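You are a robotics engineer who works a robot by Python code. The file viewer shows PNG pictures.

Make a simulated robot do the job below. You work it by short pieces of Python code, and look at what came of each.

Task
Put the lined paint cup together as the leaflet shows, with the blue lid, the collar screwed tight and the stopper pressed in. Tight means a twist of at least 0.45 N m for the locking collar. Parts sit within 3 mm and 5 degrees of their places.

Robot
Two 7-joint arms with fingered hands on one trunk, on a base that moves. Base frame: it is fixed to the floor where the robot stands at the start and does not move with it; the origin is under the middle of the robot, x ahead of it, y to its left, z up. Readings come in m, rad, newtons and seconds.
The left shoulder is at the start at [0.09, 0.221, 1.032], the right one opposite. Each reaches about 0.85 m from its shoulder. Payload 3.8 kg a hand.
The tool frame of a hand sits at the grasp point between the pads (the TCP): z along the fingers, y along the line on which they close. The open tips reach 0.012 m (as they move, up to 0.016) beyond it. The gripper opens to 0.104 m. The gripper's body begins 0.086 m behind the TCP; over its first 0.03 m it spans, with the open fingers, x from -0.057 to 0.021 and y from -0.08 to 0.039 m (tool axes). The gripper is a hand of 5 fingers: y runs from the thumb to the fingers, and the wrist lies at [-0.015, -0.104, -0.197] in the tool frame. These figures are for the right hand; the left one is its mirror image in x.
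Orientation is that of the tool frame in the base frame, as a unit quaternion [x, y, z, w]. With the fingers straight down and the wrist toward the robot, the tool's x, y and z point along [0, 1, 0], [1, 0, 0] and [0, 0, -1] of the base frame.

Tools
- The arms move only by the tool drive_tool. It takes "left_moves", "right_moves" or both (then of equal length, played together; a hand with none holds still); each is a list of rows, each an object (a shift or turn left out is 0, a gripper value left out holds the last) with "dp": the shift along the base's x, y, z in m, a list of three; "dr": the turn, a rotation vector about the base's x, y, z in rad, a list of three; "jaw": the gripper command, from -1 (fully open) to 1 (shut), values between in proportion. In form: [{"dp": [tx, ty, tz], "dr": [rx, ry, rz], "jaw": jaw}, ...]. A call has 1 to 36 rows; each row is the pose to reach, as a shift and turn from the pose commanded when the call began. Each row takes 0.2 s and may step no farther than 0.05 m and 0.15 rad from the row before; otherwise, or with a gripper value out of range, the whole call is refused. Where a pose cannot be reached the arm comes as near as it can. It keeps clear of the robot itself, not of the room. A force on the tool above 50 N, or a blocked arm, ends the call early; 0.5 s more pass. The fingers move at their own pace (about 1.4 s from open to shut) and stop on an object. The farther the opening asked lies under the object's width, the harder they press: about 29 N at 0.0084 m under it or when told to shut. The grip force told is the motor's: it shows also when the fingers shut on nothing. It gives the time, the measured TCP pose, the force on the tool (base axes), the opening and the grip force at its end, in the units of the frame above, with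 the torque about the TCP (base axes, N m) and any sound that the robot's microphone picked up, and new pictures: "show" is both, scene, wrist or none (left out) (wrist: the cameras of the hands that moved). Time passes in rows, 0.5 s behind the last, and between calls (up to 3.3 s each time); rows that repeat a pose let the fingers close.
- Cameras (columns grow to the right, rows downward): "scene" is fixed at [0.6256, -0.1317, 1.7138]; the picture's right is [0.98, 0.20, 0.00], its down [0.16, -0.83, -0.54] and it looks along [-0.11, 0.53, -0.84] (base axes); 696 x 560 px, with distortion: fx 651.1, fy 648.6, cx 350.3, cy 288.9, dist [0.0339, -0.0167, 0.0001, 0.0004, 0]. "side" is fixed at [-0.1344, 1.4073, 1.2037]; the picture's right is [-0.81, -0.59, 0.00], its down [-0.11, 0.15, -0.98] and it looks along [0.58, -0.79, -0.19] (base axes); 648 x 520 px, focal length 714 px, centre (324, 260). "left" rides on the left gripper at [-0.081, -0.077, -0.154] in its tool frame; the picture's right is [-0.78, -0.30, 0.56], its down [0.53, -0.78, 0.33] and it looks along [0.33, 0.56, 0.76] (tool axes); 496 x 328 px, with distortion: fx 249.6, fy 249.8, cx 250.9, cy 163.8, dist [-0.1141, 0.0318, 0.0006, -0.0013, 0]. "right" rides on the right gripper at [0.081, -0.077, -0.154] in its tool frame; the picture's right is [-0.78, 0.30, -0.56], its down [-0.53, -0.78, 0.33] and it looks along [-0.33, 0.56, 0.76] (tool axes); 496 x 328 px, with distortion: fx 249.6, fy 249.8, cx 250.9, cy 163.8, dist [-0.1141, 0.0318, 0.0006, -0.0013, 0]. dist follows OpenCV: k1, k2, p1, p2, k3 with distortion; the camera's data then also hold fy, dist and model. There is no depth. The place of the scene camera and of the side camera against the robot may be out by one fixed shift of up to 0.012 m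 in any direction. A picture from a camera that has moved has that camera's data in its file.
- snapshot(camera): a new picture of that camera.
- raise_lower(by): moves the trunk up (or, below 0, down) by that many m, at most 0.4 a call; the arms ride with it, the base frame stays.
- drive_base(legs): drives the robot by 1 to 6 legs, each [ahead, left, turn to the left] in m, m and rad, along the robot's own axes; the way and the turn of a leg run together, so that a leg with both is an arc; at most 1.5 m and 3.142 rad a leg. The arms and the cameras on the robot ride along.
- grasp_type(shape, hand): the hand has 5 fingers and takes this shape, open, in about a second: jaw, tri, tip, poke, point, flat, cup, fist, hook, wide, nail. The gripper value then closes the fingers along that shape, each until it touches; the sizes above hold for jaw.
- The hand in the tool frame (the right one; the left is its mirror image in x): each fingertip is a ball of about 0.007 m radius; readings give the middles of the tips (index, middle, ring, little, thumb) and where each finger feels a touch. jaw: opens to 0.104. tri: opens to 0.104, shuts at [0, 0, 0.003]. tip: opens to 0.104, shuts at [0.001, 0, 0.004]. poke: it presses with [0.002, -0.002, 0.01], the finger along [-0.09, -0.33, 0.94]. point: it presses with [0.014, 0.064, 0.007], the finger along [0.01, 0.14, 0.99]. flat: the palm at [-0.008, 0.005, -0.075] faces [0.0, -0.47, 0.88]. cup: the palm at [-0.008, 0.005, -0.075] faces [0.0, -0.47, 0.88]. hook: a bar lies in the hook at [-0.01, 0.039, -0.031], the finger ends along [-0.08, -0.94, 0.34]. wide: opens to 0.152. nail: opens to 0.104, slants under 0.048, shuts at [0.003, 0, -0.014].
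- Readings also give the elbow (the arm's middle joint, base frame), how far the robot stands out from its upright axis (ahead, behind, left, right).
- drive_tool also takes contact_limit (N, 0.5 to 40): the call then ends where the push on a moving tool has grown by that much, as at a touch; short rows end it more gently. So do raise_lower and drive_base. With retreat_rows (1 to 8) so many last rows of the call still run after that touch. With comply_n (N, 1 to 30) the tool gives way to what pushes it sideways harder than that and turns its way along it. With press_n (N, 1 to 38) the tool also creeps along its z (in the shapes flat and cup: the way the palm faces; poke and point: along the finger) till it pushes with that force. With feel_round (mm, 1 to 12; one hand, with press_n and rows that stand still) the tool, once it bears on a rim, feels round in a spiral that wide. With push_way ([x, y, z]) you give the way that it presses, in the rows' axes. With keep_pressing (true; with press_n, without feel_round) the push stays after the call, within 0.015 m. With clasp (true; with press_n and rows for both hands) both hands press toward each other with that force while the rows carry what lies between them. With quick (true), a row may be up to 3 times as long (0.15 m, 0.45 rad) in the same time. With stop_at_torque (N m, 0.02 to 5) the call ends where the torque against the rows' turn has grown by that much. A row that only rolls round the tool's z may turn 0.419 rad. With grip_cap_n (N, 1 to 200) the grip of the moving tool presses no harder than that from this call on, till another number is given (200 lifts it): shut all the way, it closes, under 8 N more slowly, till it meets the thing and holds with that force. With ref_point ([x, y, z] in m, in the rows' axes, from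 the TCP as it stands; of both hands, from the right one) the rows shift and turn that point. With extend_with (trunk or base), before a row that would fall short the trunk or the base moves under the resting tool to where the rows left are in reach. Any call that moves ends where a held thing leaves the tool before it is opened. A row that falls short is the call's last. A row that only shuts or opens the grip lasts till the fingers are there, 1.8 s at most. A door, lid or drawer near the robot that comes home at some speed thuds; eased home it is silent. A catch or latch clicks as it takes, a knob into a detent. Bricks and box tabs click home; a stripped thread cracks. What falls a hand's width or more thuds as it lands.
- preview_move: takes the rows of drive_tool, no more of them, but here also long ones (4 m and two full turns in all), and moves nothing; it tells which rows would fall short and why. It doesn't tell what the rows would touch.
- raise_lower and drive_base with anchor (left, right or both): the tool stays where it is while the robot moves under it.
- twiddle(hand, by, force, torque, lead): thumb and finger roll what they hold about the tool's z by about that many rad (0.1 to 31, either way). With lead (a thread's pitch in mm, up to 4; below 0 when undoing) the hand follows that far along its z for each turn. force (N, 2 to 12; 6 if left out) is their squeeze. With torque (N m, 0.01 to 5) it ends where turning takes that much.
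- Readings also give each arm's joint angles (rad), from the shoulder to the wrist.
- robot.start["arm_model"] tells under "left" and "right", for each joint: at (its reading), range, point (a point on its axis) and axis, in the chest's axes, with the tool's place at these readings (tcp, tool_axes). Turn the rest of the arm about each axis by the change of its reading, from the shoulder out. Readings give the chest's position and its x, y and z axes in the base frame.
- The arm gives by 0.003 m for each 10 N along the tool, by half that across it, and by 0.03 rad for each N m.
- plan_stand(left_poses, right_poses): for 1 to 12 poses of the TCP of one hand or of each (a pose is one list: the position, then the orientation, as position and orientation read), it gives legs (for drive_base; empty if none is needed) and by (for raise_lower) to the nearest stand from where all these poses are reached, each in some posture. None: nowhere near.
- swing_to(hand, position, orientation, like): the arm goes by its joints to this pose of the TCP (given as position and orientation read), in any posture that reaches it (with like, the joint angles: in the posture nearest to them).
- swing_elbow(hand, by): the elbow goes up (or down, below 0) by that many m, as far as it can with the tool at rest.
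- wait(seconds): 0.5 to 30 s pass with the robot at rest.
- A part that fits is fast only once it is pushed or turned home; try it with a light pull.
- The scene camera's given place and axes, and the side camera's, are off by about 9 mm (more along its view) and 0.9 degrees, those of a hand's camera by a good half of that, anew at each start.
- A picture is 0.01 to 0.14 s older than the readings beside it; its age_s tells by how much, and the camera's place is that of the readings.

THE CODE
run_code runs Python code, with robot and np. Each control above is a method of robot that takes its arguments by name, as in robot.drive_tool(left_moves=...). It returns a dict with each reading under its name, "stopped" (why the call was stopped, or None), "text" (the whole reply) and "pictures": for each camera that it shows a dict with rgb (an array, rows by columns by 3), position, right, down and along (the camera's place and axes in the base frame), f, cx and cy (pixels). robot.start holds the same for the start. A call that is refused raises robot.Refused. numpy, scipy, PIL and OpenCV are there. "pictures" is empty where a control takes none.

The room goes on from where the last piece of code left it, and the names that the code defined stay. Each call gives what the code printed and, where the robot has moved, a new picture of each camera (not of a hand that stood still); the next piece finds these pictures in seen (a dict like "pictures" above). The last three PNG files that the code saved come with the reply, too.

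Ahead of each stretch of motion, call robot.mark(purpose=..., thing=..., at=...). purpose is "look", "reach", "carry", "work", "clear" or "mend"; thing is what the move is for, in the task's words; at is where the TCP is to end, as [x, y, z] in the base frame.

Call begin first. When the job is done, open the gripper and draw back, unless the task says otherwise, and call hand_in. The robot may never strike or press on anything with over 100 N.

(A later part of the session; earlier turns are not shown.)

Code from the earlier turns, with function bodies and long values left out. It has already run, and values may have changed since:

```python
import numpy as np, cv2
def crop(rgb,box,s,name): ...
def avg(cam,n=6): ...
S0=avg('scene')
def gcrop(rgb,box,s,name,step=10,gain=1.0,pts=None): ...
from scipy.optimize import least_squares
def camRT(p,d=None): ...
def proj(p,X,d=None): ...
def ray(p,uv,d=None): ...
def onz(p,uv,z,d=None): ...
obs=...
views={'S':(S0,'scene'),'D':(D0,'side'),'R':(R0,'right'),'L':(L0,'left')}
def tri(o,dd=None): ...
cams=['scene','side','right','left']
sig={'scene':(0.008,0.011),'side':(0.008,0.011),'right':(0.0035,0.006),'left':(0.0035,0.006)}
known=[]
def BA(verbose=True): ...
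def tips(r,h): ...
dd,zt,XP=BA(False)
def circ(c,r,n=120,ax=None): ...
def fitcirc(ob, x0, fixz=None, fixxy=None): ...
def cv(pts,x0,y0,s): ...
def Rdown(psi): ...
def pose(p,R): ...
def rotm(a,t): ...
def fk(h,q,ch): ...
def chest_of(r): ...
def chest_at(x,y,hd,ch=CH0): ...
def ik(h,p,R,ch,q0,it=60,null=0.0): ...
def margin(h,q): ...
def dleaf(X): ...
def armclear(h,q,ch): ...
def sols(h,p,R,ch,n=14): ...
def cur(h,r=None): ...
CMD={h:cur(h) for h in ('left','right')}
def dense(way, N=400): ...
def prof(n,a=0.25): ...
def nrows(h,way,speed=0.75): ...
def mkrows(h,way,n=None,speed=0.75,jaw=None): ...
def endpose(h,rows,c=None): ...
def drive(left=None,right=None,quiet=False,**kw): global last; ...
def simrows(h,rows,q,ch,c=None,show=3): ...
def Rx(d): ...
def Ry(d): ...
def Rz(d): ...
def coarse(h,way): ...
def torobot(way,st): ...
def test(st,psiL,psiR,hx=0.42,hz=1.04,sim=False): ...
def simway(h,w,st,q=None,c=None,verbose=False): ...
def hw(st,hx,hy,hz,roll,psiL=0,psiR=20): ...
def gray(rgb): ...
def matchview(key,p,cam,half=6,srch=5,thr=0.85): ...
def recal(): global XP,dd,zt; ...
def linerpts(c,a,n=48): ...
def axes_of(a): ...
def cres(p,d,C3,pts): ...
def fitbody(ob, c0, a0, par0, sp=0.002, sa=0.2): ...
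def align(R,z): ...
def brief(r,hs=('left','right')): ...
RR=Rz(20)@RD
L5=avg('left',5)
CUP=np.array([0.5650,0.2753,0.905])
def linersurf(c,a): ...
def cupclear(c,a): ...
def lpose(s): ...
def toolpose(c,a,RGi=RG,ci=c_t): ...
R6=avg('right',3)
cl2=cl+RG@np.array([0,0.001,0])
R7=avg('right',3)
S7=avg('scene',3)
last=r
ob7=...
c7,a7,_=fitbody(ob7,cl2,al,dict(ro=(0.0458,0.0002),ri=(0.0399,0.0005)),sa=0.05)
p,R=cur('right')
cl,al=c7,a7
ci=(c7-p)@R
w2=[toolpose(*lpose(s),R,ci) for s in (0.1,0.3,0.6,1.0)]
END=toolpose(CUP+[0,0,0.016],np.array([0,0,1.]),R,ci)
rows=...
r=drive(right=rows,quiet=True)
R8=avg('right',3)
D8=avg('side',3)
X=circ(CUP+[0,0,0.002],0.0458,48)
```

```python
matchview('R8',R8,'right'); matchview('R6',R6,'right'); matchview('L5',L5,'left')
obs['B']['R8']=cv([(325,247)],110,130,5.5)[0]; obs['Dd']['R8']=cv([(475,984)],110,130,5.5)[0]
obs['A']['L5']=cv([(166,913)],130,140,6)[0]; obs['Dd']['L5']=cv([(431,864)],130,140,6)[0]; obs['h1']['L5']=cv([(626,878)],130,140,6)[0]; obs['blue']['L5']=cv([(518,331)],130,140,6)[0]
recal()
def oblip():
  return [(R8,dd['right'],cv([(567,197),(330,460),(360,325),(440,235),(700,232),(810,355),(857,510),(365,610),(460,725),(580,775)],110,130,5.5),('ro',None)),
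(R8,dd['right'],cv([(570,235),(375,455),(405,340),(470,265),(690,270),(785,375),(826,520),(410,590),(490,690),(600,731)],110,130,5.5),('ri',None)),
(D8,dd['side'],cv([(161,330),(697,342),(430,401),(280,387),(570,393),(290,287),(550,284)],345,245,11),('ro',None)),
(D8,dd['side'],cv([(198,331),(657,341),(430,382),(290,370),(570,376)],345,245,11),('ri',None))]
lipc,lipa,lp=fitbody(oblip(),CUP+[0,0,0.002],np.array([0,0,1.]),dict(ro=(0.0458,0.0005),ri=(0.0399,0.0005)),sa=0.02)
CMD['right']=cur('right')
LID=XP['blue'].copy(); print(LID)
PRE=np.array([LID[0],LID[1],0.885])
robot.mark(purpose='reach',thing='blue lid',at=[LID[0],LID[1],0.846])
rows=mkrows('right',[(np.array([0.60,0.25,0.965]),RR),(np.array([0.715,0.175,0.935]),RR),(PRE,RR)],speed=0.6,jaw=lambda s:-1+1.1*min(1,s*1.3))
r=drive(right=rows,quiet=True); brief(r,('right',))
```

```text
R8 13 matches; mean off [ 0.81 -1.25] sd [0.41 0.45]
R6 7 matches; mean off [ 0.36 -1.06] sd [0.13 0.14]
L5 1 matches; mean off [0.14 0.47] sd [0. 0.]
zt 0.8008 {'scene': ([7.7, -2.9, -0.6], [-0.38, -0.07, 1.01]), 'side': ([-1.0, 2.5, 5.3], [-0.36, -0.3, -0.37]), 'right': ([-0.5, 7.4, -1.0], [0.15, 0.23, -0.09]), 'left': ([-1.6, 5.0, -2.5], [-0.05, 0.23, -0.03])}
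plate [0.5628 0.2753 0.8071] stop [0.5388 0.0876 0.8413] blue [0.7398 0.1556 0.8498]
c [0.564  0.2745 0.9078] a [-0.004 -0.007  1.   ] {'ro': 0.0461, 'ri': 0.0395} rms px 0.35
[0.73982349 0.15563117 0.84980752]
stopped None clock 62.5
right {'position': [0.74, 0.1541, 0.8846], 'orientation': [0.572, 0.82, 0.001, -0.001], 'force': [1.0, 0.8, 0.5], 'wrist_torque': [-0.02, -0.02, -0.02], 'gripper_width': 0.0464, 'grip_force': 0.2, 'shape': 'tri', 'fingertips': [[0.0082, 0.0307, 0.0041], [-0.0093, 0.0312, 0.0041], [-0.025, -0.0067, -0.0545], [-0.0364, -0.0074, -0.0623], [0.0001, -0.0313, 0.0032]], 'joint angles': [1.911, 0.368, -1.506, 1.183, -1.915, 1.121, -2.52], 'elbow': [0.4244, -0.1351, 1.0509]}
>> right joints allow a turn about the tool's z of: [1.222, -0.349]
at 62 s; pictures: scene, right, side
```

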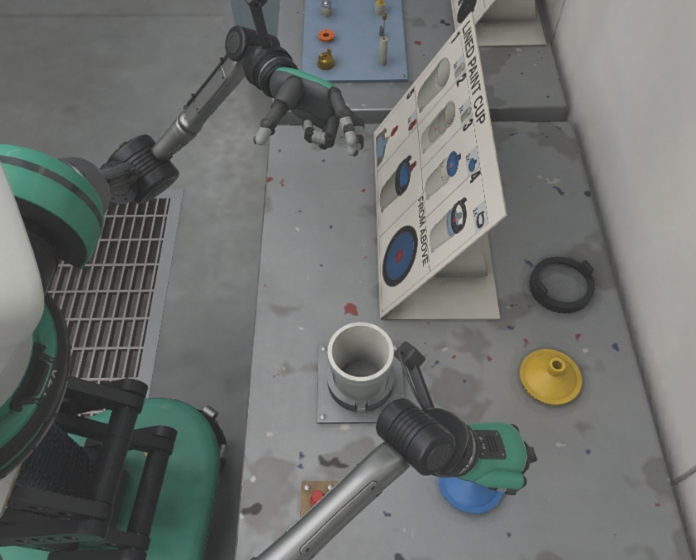

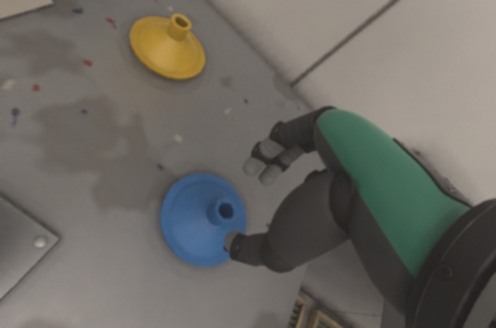

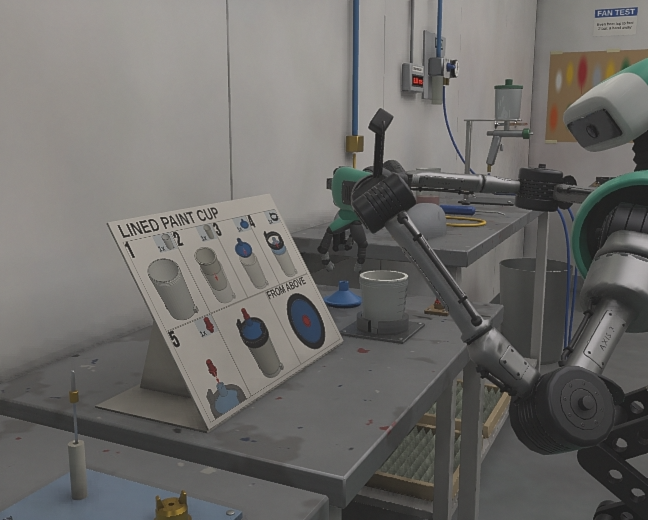

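```python
R9=avg('right',4); S9=avg('scene',3); D9=avg('side',3); r9=last
T9=tips(last,'right')
def ballpts(p,d,c,r=0.007,n=24):
    R_,t_=camRT(p,d); return circ(c,r,n,axes_of(c-t_))
X=np.concatenate([ballpts(R9,dd['right'],T9[i]) for i in (0,1,4)]+[circ(LID,0.011,24),circ([LID[0],LID[1],0.811],0.046,48)])
gcrop(R9['rgb'],(150,130,300,280),7.5,'a.png',gain=1.9,pts=proj(R9,X,dd['right']))
X=np.concatenate([ballpts(D9,dd['side'],T9[i],n=12) for i in (0,1,4)]+[circ(LID,0.011,12),circ([LID[0],LID[1],0.811],0.046,24)])
gcrop(D9['rgb'],(310,235,385,315),13,'b.png',gain=2.2,pts=proj(D9,X,dd['side']))
gcrop(S9['rgb'],(315,312,410,425),9,'c.png',gain=1.1,pts=proj(S9,np.r_[circ(lipc,0.046,36),circ(lipc,0.0396,36)],dd['scene']))
```

```text
at 65 s; pictures: a.png, b.png, c.png
```

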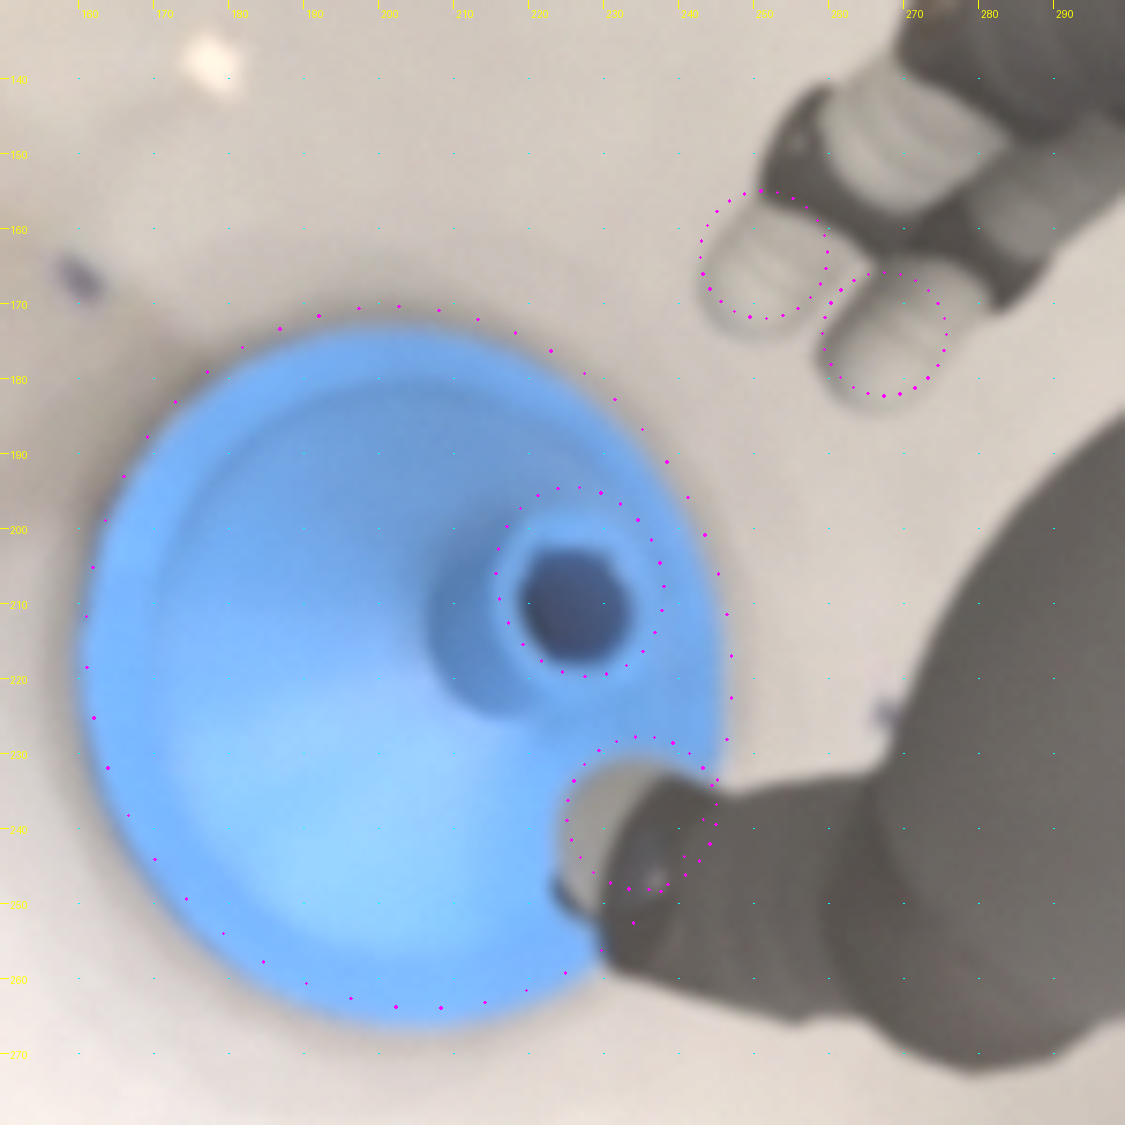

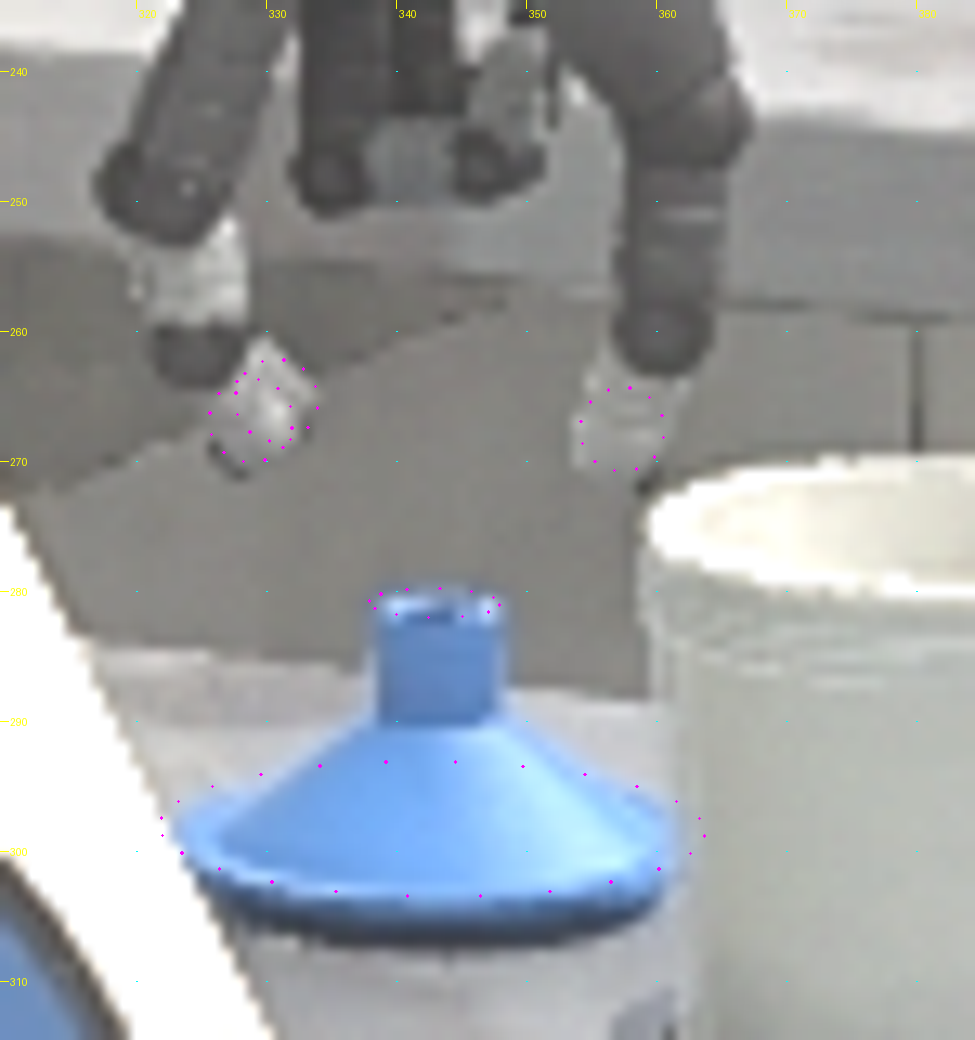

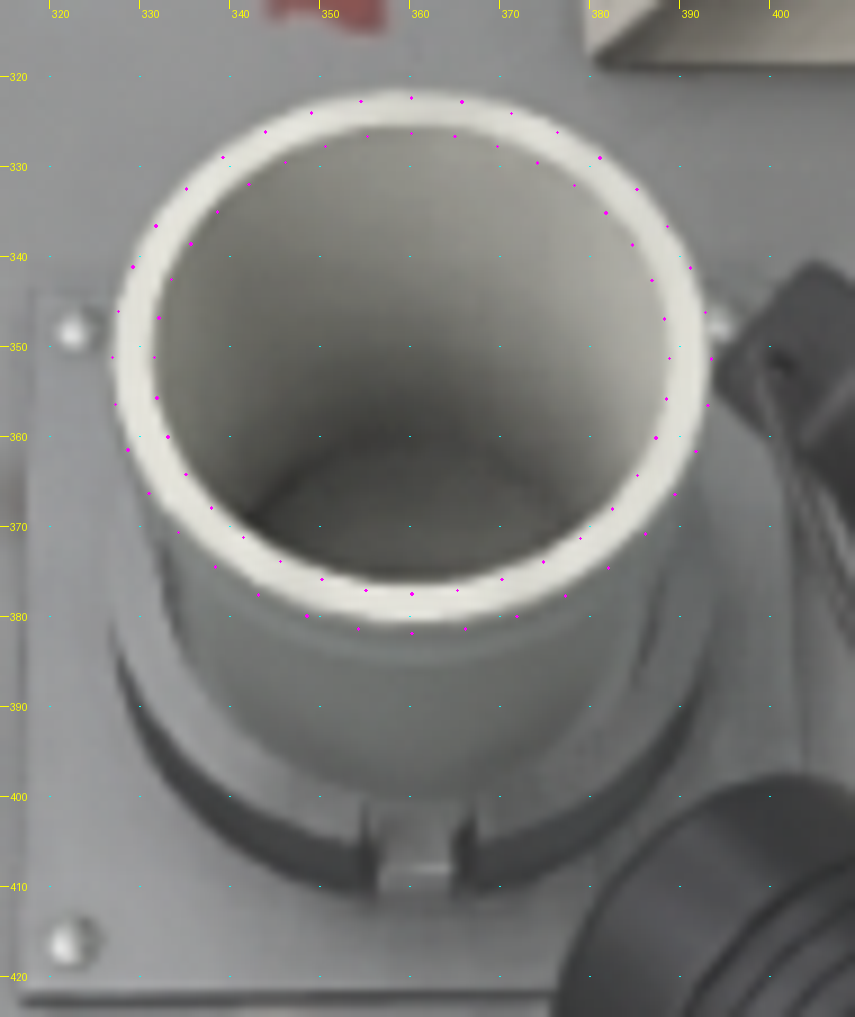

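```python
from scipy.sparse import lil_matrix
VN={}
def BA(verbose=False):
    names=list(obs); hv=[k for k in views if views[k][1] in ('left','right')]
    X0=np.array([XP[n] if n in XP else tri(obs[n],dd) for n in names]); nX=X0.size
    def un(x):
        return {c:x[6*i:6*i+6] for i,c in enumerate(cams)},x[24],x[25:25+nX].reshape(-1,3),{k:x[25+nX+6*i:31+nX+6*i] for i,k in enumerate(hv)}
    byv={k:([i for i,n in enumerate(names) if k in obs[n]],np.array([obs[n][k] for n in names if k in obs[n]])) for k in views}
    ti=[i for i,n in enumerate(names) if n.startswith('t_')]
    def res(x):
        d,z,X,vn=un(x); r=[]
        for k,(ii,uv) in byv.items():
            if not ii: continue
            r.append(((proj(views[k][0],X[ii],d[views[k][1]]+vn.get(k,0))-uv)/0.35).ravel())
        r.append((X[ti,2]-z)/0.0002)
        for c in cams: r.append(np.r_[d[c][:3]/sig[c][0],d[c][3:]/sig[c][1]])
        for k in hv: r.append(np.r_[vn[k][:3]/0.0006,vn[k][3:]/0.002])
        for k,uv,Xk,s in known: r.append((proj(views[k][0],Xk,d[views[k][1]])[0]-uv)/s)
        return np.concatenate(r)
    x0=np.r_[np.concatenate([dd[c] for c in cams]),zt,X0.ravel(),np.concatenate([VN.get(k,np.zeros(6)) for k in hv])]
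    s=least_squares(res,x0,loss='soft_l1',f_scale=2.5,x_scale=0.001,max_nfev=25)
    d,z,X,vn=un(s.x); VN.update(vn); print('cost',round(s.cost,1),'n',len(s.fun),{k:np.r_[v[:3]*1000,v[3:]*1000].round(1).tolist() for k,v in vn.items()})
    print('known res',[(k,(proj(views[k][0],Xk,d[views[k][1]])[0]-uv).round(1).tolist()) for k,uv,Xk,s_ in known])
    return d,z,dict(zip(names,X))
matchview('R9',R9,'right'); obs['blue']['R9']=(226.3,210.2); views['D9']=(D9,'side')
known+=[('R9',(251.0,166.0),T9[0],0.7),('R9',(266.5,176.2),T9[1],0.7),('R9',(233.8,240.5),T9[4],0.8),('D9',(357.0,267.8),T9[4],0.6)]
recal()
def dv(k): return dd[views[k][1]]+VN.get(k,0)
def oblip():
  return [(R8,dv('R8'),cv([(567,197),(330,460),(360,325),(440,235),(700,232),(810,355),(857,510),(365,610),(460,725),(580,775)],110,130,5.5),('ro',None)),
(R8,dv('R8'),cv([(570,235),(375,455),(405,340),(470,265),(690,270),(785,375),(826,520),(410,590),(490,690),(600,731)],110,130,5.5),('ri',None)),
(D8,dd['side'],cv([(161,330),(697,342),(430,401),(280,387),(570,393),(290,287),(550,284)],345,245,11),('ro',None)),
(D8,dd['side'],cv([(198,331),(657,341),(430,382),(290,370),(570,376)],345,245,11),('ri',None)),
(S9,dd['scene'],cv([(410,90),(114,358),(711,355),(412,622),(200,168),(620,163),(200,545),(625,540)],315,312,9),('ro',None)),
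(S9,dd['scene'],cv([(410,126),(154,358),(671,355),(412,583),(230,195),(592,190),(232,520),(595,515)],315,312,9),('ri',None))]
lipc,lipa,lp=fitbody(oblip(),CUP+[0,0,0.002],np.array([0,0,1.]),dict(ro=(0.0458,0.0005),ri=(0.0399,0.0005)),sa=0.02)
oblid=[(R9,dv('R9'),cv([(400,323),(78,670),(410,1033),(727,680),(165,430),(630,425),(170,925),(560,990)],150,130,7.5),('rf',None)),
(R9,dv('R9'),cv([(575,545),(518,600),(580,665),(633,610)],150,130,7.5),('rh','hs')),
(S0,dd['scene'],cv([(945,733),(791,885),(1126,912),(972,1067),(840,772),(1070,782),(845,1012),(1085,1022)],280,300,5),('rf',None)),
(S0,dd['scene'],cv([(977,828),(950,853),(978,881),(1006,856)],280,300,5),('rh','hs')),
(S0,dd['scene'],cv([(977,812),(936,853),(1022,856)],280,300,5),('rs','hs')),
(D9,dd['side'],cv([(373,607),(507,607),(440,591)],310,235,13),('rs','hs')),
(D9,dd['side'],cv([(376,718),(501,718),(440,727)],310,235,13),('rs','hn')),
(D9,dd['side'],cv([(172,828),(440,896),(300,888),(580,888)],310,235,13),('rf',None))]
lc,la,lpar=fitbody(oblid,np.array([LID[0],LID[1],0.811]),np.array([0,0,1.]),dict(rf=(0.0458,0.001),rh=(0.007,0.002),rs=(0.011,0.002),hs=(0.039,0.004),hn=(0.021,0.004)),sa=0.01)
print(XP['blue'],cur('right')[0])
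```

```text
R9 8 matches; mean off [-1.01  2.14] sd [0.26 0.49]
cost 42.5 n 519 {'R': [-0.0, -0.3, 0.1, 0.6, -0.5, -0.3], 'L': [-0.0, 0.5, -0.6, -1.5, -0.0, -0.0], 'R1': [0.0, -0.2, -0.0, 1.3, -0.2, -0.8], 'L1': [-0.1, -0.5, 0.6, 1.3, -0.4, -0.2], 'R4': [0.1, -0.2, 0.2, 0.1, 0.9, 1.0], 'R2': [0.1, 0.2, 0.1, 0.0, 0.8, 0.1], 'R8': [-0.1, 0.6, -0.3, -1.4, -0.8, -0.7], 'R6': [0.0, 0.4, -0.0, -1.5, 0.0, -0.8], 'L5': [0.1, 0.1, -0.1, -0.1, 0.7, 0.3], 'R9': [0.1, -0.8, 0.1, 1.4, 0.8, 1.4]}
known res [('S', [0.3, -0.2]), ('S', [0.2, -0.5]), ('S', [0.9, -0.1]), ('D', [-0.1, 0.3]), ('D', [0.3, 0.3]), ('D', [-0.2, -0.1]), ('D', [-0.1, -0.1]), ('R9', [-0.5, -0.2]), ('R9', [0.2, 0.1]), ('R9', [0.0, 0.6]), ('D9', [0.7, -0.1])]
zt 0.8006 {'scene': ([6.6, -2.0, 0.9], [-0.35, 0.05, 1.01]), 'side': ([-1.6, 3.1, 5.3], [-0.32, -0.3, -0.26]), 'right': ([0.6, 4.5, 0.1], [-0.12, 0.12, -0.14]), 'left': ([-1.1, 2.8, -2.0], [-0.14, 0.14, 0.05])}
plate [0.5637 0.2755 0.807 ] stop [0.5395 0.0879 0.8412] blue [0.7403 0.1557 0.8499]
c [0.5647 0.2751 0.9087] a [-0.008 -0.001  1.   ] {'ro': 0.0458, 'ri': 0.0393} rms px 0.37
c [0.7404 0.1559 0.8116] a [-0.005 -0.004  1.   ] {'rf': 0.046, 'rh': 0.0072, 'rs': 0.0114, 'hs': 0.0387, 'hn': 0.0199} rms px 0.35
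[0.74031093 0.15572334 0.84987339] [0.74   0.1541 0.8846]
at 65 s; pictures: none, as the robot has not moved
```

```python
CMD['right']=cur('right')
PG=np.array([0.7403,0.1558,0.8425])-RR@np.array([-0.0004,-0.001,0])
robot.mark(purpose='reach',thing='blue lid',at=PG.tolist())
r=drive(right=mkrows('right',[(PG+[0,0,0.015],RR),(PG,RR)],n=6,jaw=lambda s:0.1+0.15*s),quiet=True); print(r['stopped'],r['right_position'],PG.round(4),r.get('right_touch'),r['right_gripper_width'])
r=drive(right=[{'jaw':1.0}]*3,grip_cap_n=20,quiet=True); brief(r,('right',))
```

```text
None [0.7401, 0.1581, 0.8428] [0.7411 0.1565 0.8425] None 0.0401
stopped None clock 69.2
right {'position': [0.7403, 0.158, 0.8428], 'orientation': [0.576, 0.818, 0.001, 0.001], 'force': [0.9, -0.5, -0.5], 'mean force': [-0.04, 0.0, 0.33], 'wrist_torque': [-0.01, -0.04, -0.03], 'gripper_width': 0.0141, 'grip_force': 19.9, 'shape': 'tri', 'fingertips': [[0.0076, 0.0121, 0.0036], [-0.0077, 0.0128, 0.0028], [-0.025, -0.0073, -0.0626], [-0.036, -0.0065, -0.069], [-0.0004, -0.0157, 0.0019]], 'touch': [[0.0064, 0.0084, 0.0025], [-0.0054, 0.0096, 0.0057], None, None, [-0.0002, -0.0099, 0.0024]], 'joint angles': [1.855, 0.36, -1.541, 1.183, -1.965, 1.063, -2.48], 'elbow': [0.4235, -0.1326, 1.0336]}
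>> right joints allow a turn about the tool's z of: [1.222, -0.349]
at 69 s; pictures: scene, right, side
```

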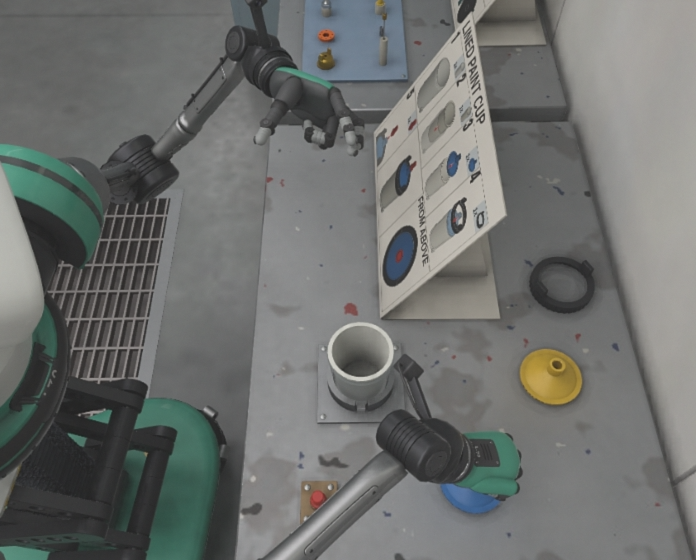

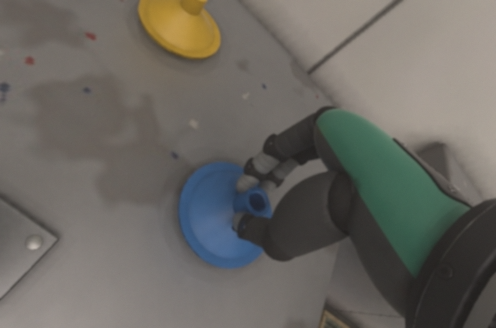

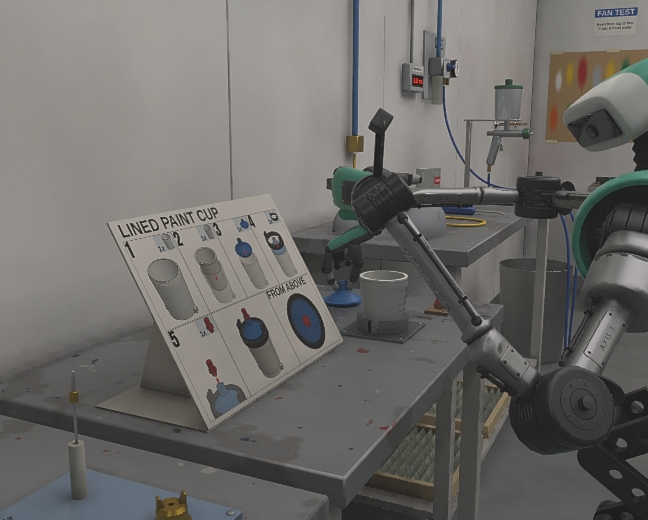

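```python
CUPC=np.array([0.5646,0.2752,0.9087])
ci=np.array([0,-0.0005,0])
PRE=np.array([CUPC[0],CUPC[1],0.9595])-RR@ci
robot.mark(purpose='carry',thing='blue lid',at=[CUPC[0],CUPC[1],0.9425])
p0=CMD['right'][0]; CMD['right']=((p0+cur('right')[0])/2,CMD['right'][1]); p0=CMD['right'][0]
rows=mkrows('right',[(p0+[-0.002,0.001,0.05],RR),(np.array([0.675,0.20,0.972]),RR),(np.array([0.59,0.258,0.978]),RR),(PRE,RR)],speed=0.55)
r=drive(right=rows,quiet=True); brief(r,('right',)); print(PRE)
R10=avg('right',3); S10=avg('scene',3); D10=avg('side',3); r10=last
p,R=cur('right'); c0=p+R@[0,-0.0005,0.031]
X=np.r_[circ(c0,0.046,36),circ(CUPC,0.0458,36),circ(c0+[0,0,0.0387],0.007,12)]
gcrop(R10['rgb'],(140,140,300,300),7,'a.png',gain=1.6,pts=proj(R10,X,dd['right']))
gcrop(D10['rgb'],(345,225,425,305),13,'b.png',gain=2.0,pts=proj(D10,X,dd['side']))
gcrop(S10['rgb'],(315,300,410,400),10,'c.png',gain=1.3,pts=proj(S10,X,dd['scene']))
```

```text
stopped None clock 72.6
right {'position': [0.5642, 0.2766, 0.9589], 'orientation': [0.576, 0.818, 0.001, 0.001], 'force': [0.2, 0.2, 0.1], 'wrist_torque': [-0.01, -0.02, -0.02], 'gripper_width': 0.0139, 'grip_force': 19.6, 'shape': 'tri', 'fingertips': [[0.0076, 0.0121, 0.0036], [-0.0077, 0.0128, 0.0028], [-0.0243, -0.0034, -0.066], [-0.0376, -0.0055, -0.0709], [0.0016, -0.016, 0.002]], 'touch': [[0.0067, 0.0077, 0.0037], [-0.0058, 0.0083, 0.0037], None, None, [0.0002, -0.0108, 0.0025]], 'joint angles': [2.096, 0.227, -1.47, 1.606, -1.92, 1.442, -1.997], 'elbow': [0.417, -0.0922, 1.1015]}
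>> right joints allow a turn about the tool's z of: [1.396, -0.698]
[0.56506985 0.27537101 0.9595    ]
at 73 s; pictures: scene, right, side, a.png, b.png, c.png
```

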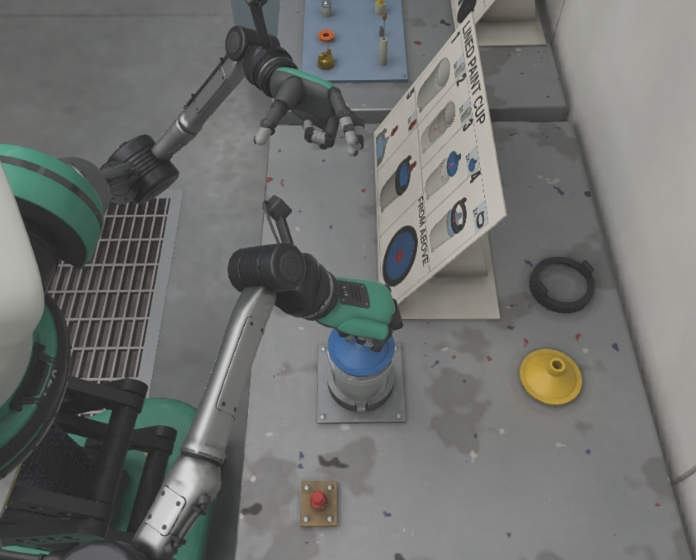

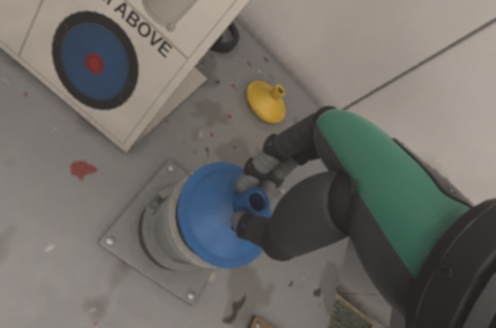

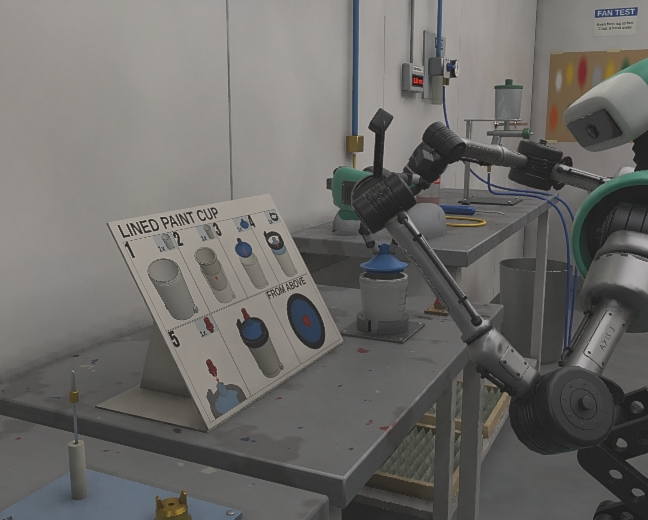

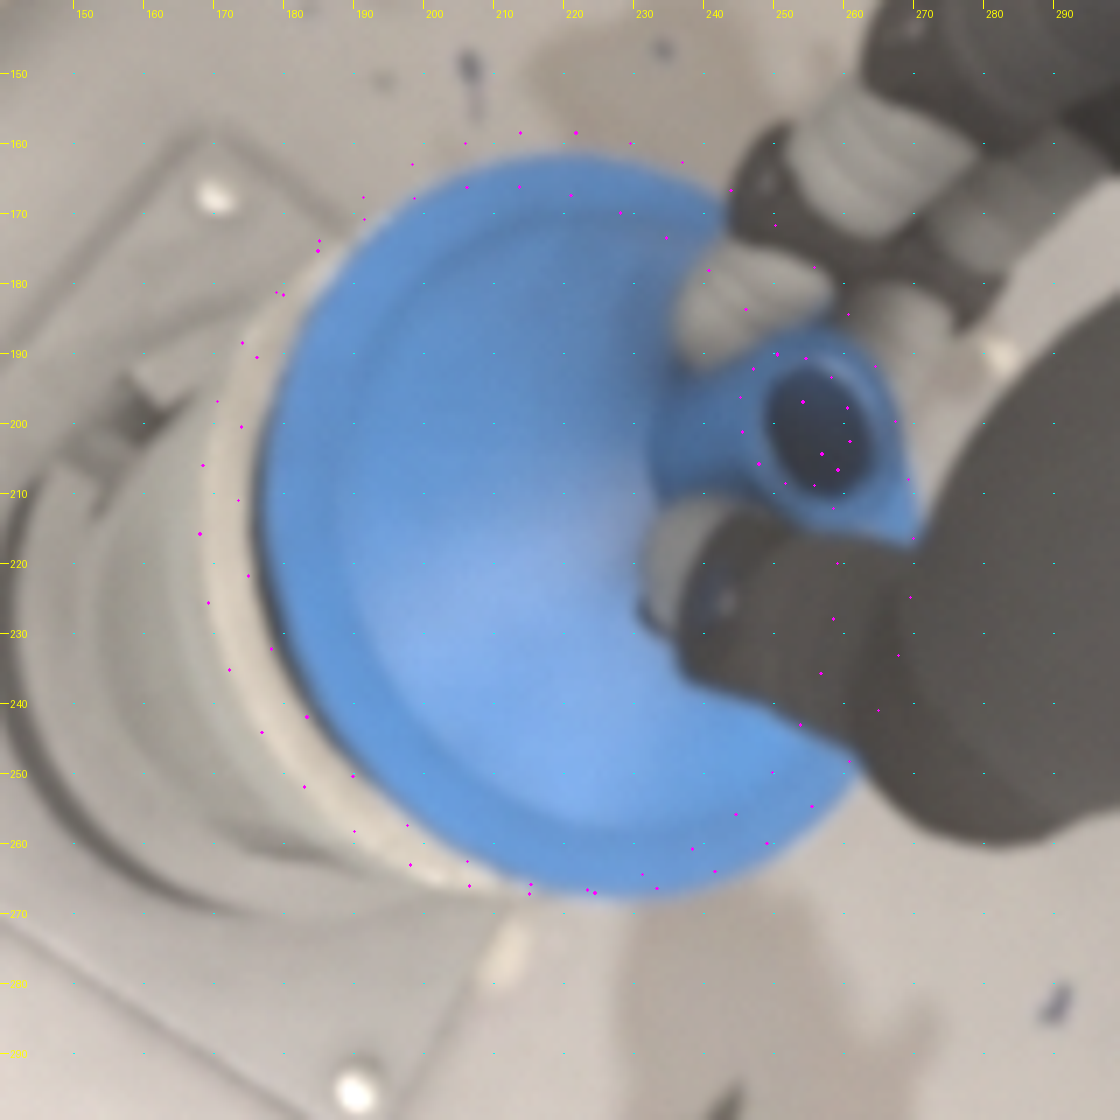

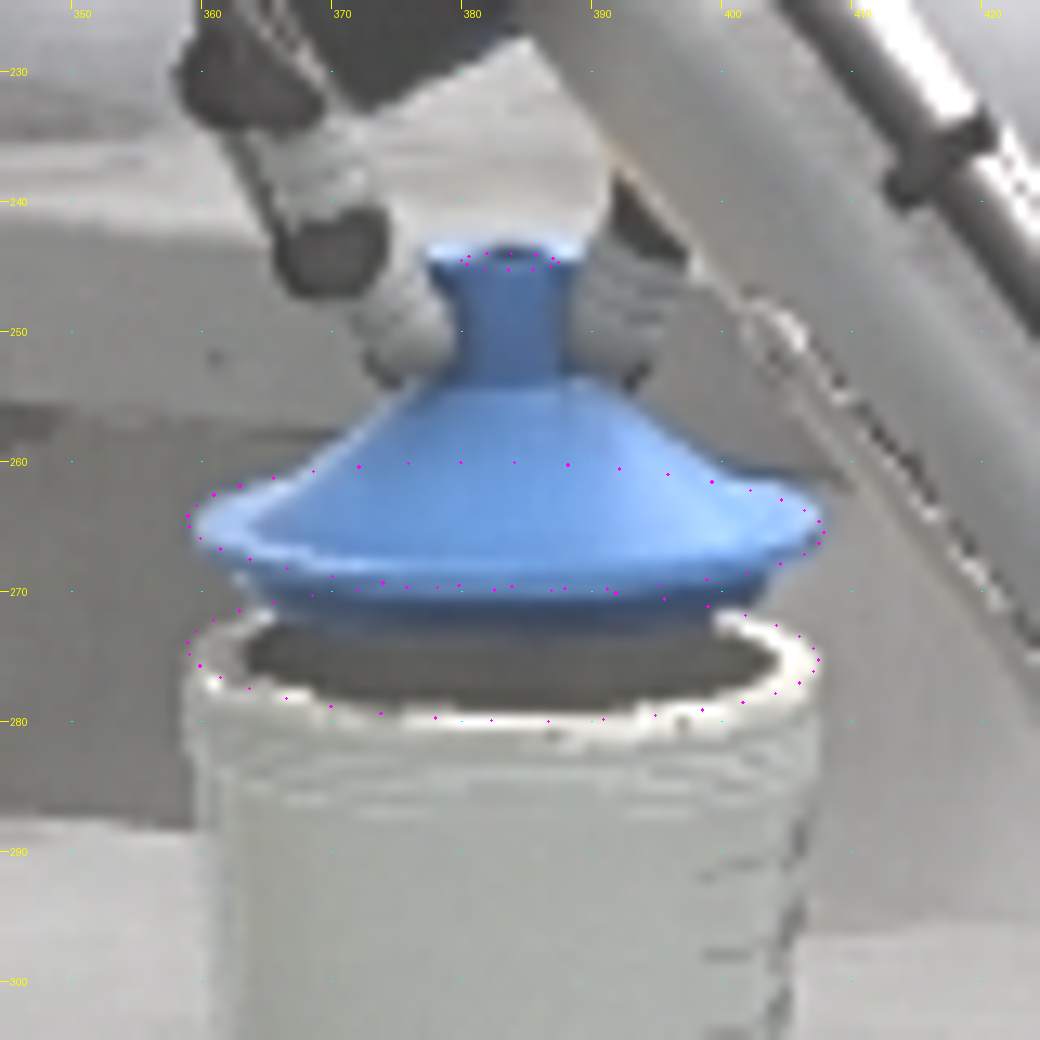

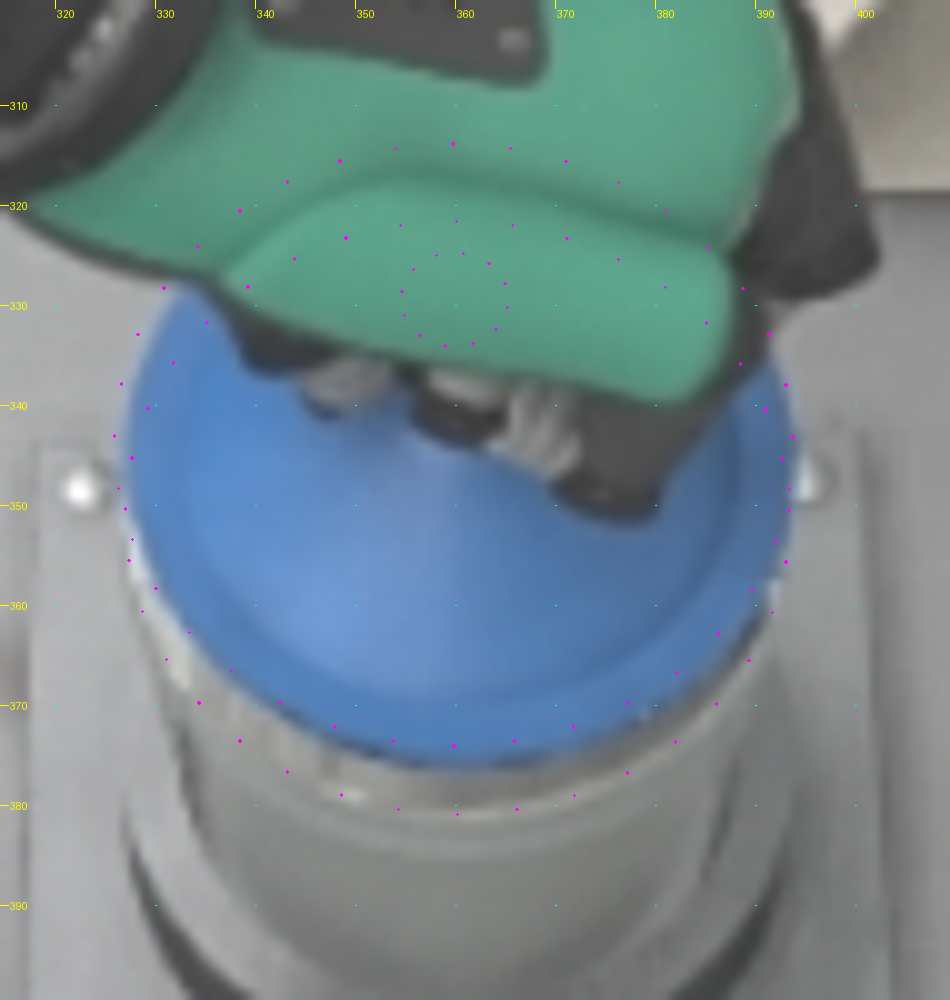

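```python
matchview('R10',R10,'right'); obs['B']['R10']=cv([(215,197)],140,140,7)[0]; obs['Dd']['R10']=cv([(356,1091)],140,140,7)[0]
recal()
lipc,lipa,lp=fitbody(oblip(),CUP+[0,0,0.002],np.array([0,0,1.]),dict(ro=(0.0458,0.0005),ri=(0.0399,0.0005)),sa=0.005)
ob=[(R10,dv('R10'),cv([(565,152),(400,205),(305,330),(680,180),(625,903),(480,870),(790,850)],140,140,7),('rf',None)),
(R10,dv('R10'),cv([(262,510),(290,655),(370,775)],140,140,7),('rf','hb')),
(R10,dv('R10'),cv([(800,365),(763,412),(835,500),(874,455)],140,140,7),('rh','hs')),
(D10,dd['side'],cv([(193,525),(824,517),(500,575),(330,567),(690,560),(260,486),(760,480)],345,225,13),('rf',None)),
(D10,dd['side'],cv([(426,253),(586,249),(505,240)],345,225,13),('rs','hs')),
(S10,dd['scene'],cv([(127,465),(799,470),(460,768),(230,690),(690,690),(165,315),(775,365)],315,300,10),('rf','hm'))]
lc,la,_=fitbody(ob,c0,np.array([0,0,1.]),dict(rf=(0.046,0.0003),rh=(0.0072,0.0004),rs=(0.0114,0.0004),hs=(0.0387,0.0005),hb=(-0.002,0.001),hm=(-0.001,0.0007)),sa=0.03)
print('offset lid - lip',((lc-lipc)*1000).round(1))
```

```text
R10 14 matches; mean off [-0.21  0.18] sd [0.42 0.25]
cost 45.4 n 557 {'R': [-0.0, -0.3, 0.1, 0.7, -0.5, -0.5], 'L': [-0.0, 0.5, -0.6, -1.5, 0.0, -0.0], 'R1': [-0.0, -0.2, 0.0, 1.4, -0.3, -1.1], 'L1': [-0.0, -0.5, 0.6, 1.3, -0.4, -0.2], 'R4': [0.1, -0.2, 0.4, 0.2, 0.8, 0.7], 'R2': [0.1, 0.2, 0.2, 0.1, 0.7, 0.1], 'R8': [-0.2, 0.7, -0.1, -1.2, -0.8, -0.9], 'R6': [0.0, 0.4, -0.0, -1.6, -0.1, -0.8], 'L5': [0.1, 0.1, -0.1, -0.1, 0.6, 0.4], 'R9': [0.1, -0.7, 0.2, 1.2, 0.8, 1.1], 'R10': [0.3, -0.3, -0.7, -0.2, 0.5, 1.2]}
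known res [('S', [0.3, -0.2]), ('S', [0.2, -0.5]), ('S', [0.9, -0.1]), ('D', [-0.2, 0.3]), ('D', [0.3, 0.3]), ('D', [-0.2, -0.1]), ('D', [-0.1, -0.1]), ('R9', [-0.6, -0.2]), ('R9', [0.1, 0.2]), ('R9', [0.0, 0.6]), ('D9', [0.6, -0.2])]
zt 0.8005 {'scene': ([6.8, -2.1, 0.9], [-0.35, 0.04, 1.01]), 'side': ([-1.6, 3.0, 5.1], [-0.32, -0.3, -0.27]), 'right': ([0.6, 4.4, -0.1], [-0.14, 0.13, -0.14]), 'left': ([-1.0, 2.8, -2.0], [-0.14, 0.14, 0.05])}
plate [0.5636 0.2755 0.8068] stop [0.5395 0.0879 0.8411] blue [0.7403 0.1557 0.8498]
c [0.5647 0.2751 0.9086] a [-0.003  0.     1.   ] {'ro': 0.0459, 'ri': 0.0393} rms px 0.38
c [0.5649 0.2734 0.9282] a [0.026 0.002 1.   ] {'rf': 0.0458, 'rh': 0.0073, 'rs': 0.0115, 'hs': 0.0386, 'hb': -0.0019, 'hm': -0.001} rms px 0.31
offset lid - lip [ 0.2 -1.7 19.6]
at 73 s; pictures: none, as the robot has not moved
```

```python
p0,R0_=CMD['right']; pm=cur('right')[0]
dR=Ry(-1.0); piv=p0+(lc-pm)
pc=piv+dR@(p0-piv)+np.array([-0.0002,0.0017,0]); Rc=dR@R0_
robot.mark(purpose='carry',thing='blue lid',at=(pc+[0,0,-0.0166]).tolist())
rows=mkrows('right',[(pc+[0,0,-0.005],Rc),(pc+[0,0,-0.018],Rc)],n=9)
r=drive(right=rows,contact_limit=5,quiet=True); brief(r,('right',)); print(pc)
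```

```text
stopped None clock 75.2
right {'position': [0.5648, 0.2771, 0.9427], 'orientation': [0.575, 0.818, 0.006, 0.005], 'force': [0.1, 0.6, 1.0], 'wrist_torque': [0.0, -0.06, 0.01], 'gripper_width': 0.014, 'grip_force': 20.2, 'shape': 'tri', 'fingertips': [[0.0076, 0.0121, 0.0036], [-0.0077, 0.0128, 0.0028], [-0.0243, -0.0034, -0.066], [-0.0376, -0.0055, -0.0709], [0.0016, -0.016, 0.002]], 'touch': [[0.0065, 0.0079, 0.0039], [-0.0047, 0.0084, 0.006], None, None, [0.0013, -0.0108, 0.0025]], 'joint angles': [2.075, 0.232, -1.496, 1.634, -1.96, 1.417, -1.965], 'elbow': [0.4199, -0.0934, 1.0986]}
>> right joints allow a turn about the tool's z of: [1.571, -0.698]
[0.56433332 0.27707101 0.95948391]
at 75 s; pictures: scene, right, side
```

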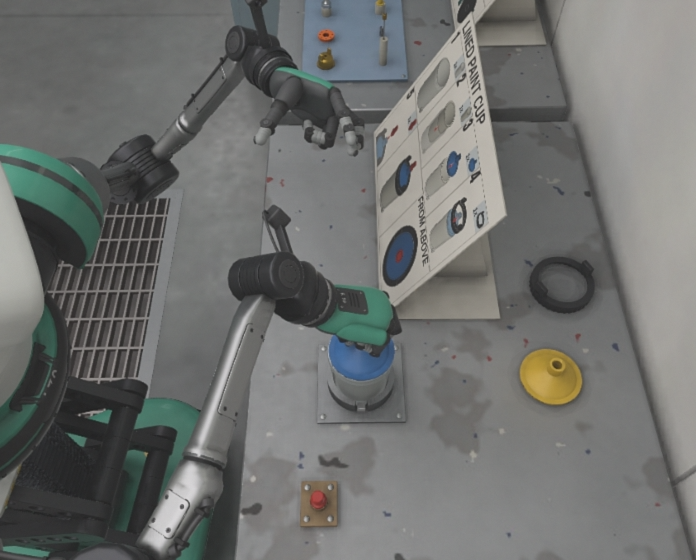

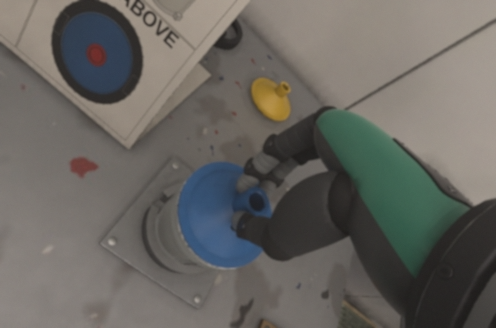

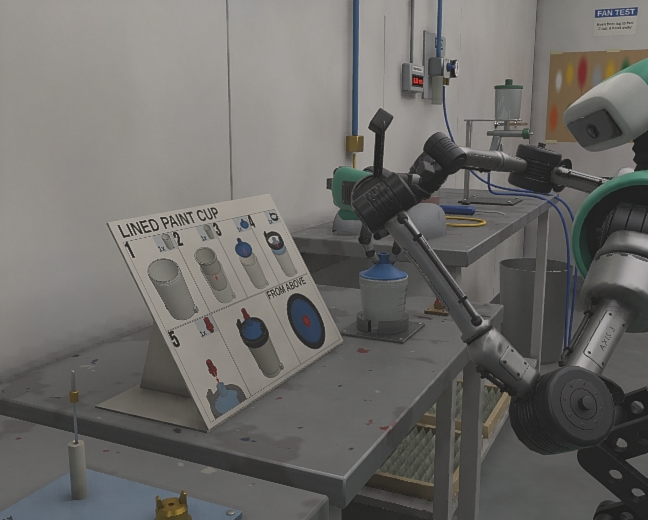

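```python
robot.mark(purpose='work',thing='blue lid',at=[0.5648,0.2771,0.941])
r=drive(right=[{'dp':[0,0,0]}]*7,press_n=20,push_way=[0,0,-1],quiet=True); brief(r,('right',))
D11=avg('side',3); R11=avg('right',3)
X=np.r_[circ(lipc,0.0458,36),circ(lipc+[0,0,0.003+0.0387],0.0114,12)]
gcrop(D11['rgb'],(345,230,425,305),13,'b.png',gain=2.0,pts=proj(D11,X,dd['side']))
gcrop(R11['rgb'],(140,140,300,300),6,'a.png',gain=1.6)
```

```text
stopped None clock 76.8
right {'position': [0.5656, 0.2782, 0.9414], 'orientation': [0.575, 0.818, 0.011, 0.013], 'force': [-0.1, -0.6, 19.0], 'mean force': [0.56, -0.78, 15.2], 'wrist_torque': [0.0, -0.13, 0.02], 'gripper_width': 0.0149, 'grip_force': 19.9, 'shape': 'tri', 'fingertips': [[0.0082, 0.011, 0.0029], [-0.0083, 0.0122, 0.0014], [-0.0243, -0.0034, -0.066], [-0.0376, -0.0055, -0.0709], [0.0015, -0.0159, 0.0031]], 'touch': [[0.0063, 0.0079, 0.0032], [-0.0047, 0.009, 0.0067], None, None, [0.0008, -0.0103, 0.0032]], 'joint angles': [2.072, 0.232, -1.504, 1.642, -1.983, 1.408, -1.955], 'elbow': [0.4204, -0.0993, 1.0963]}
>> right joints allow a turn about the tool's z of: [1.571, -0.698]
at 77 s; pictures: scene, side, b.png, a.png
```

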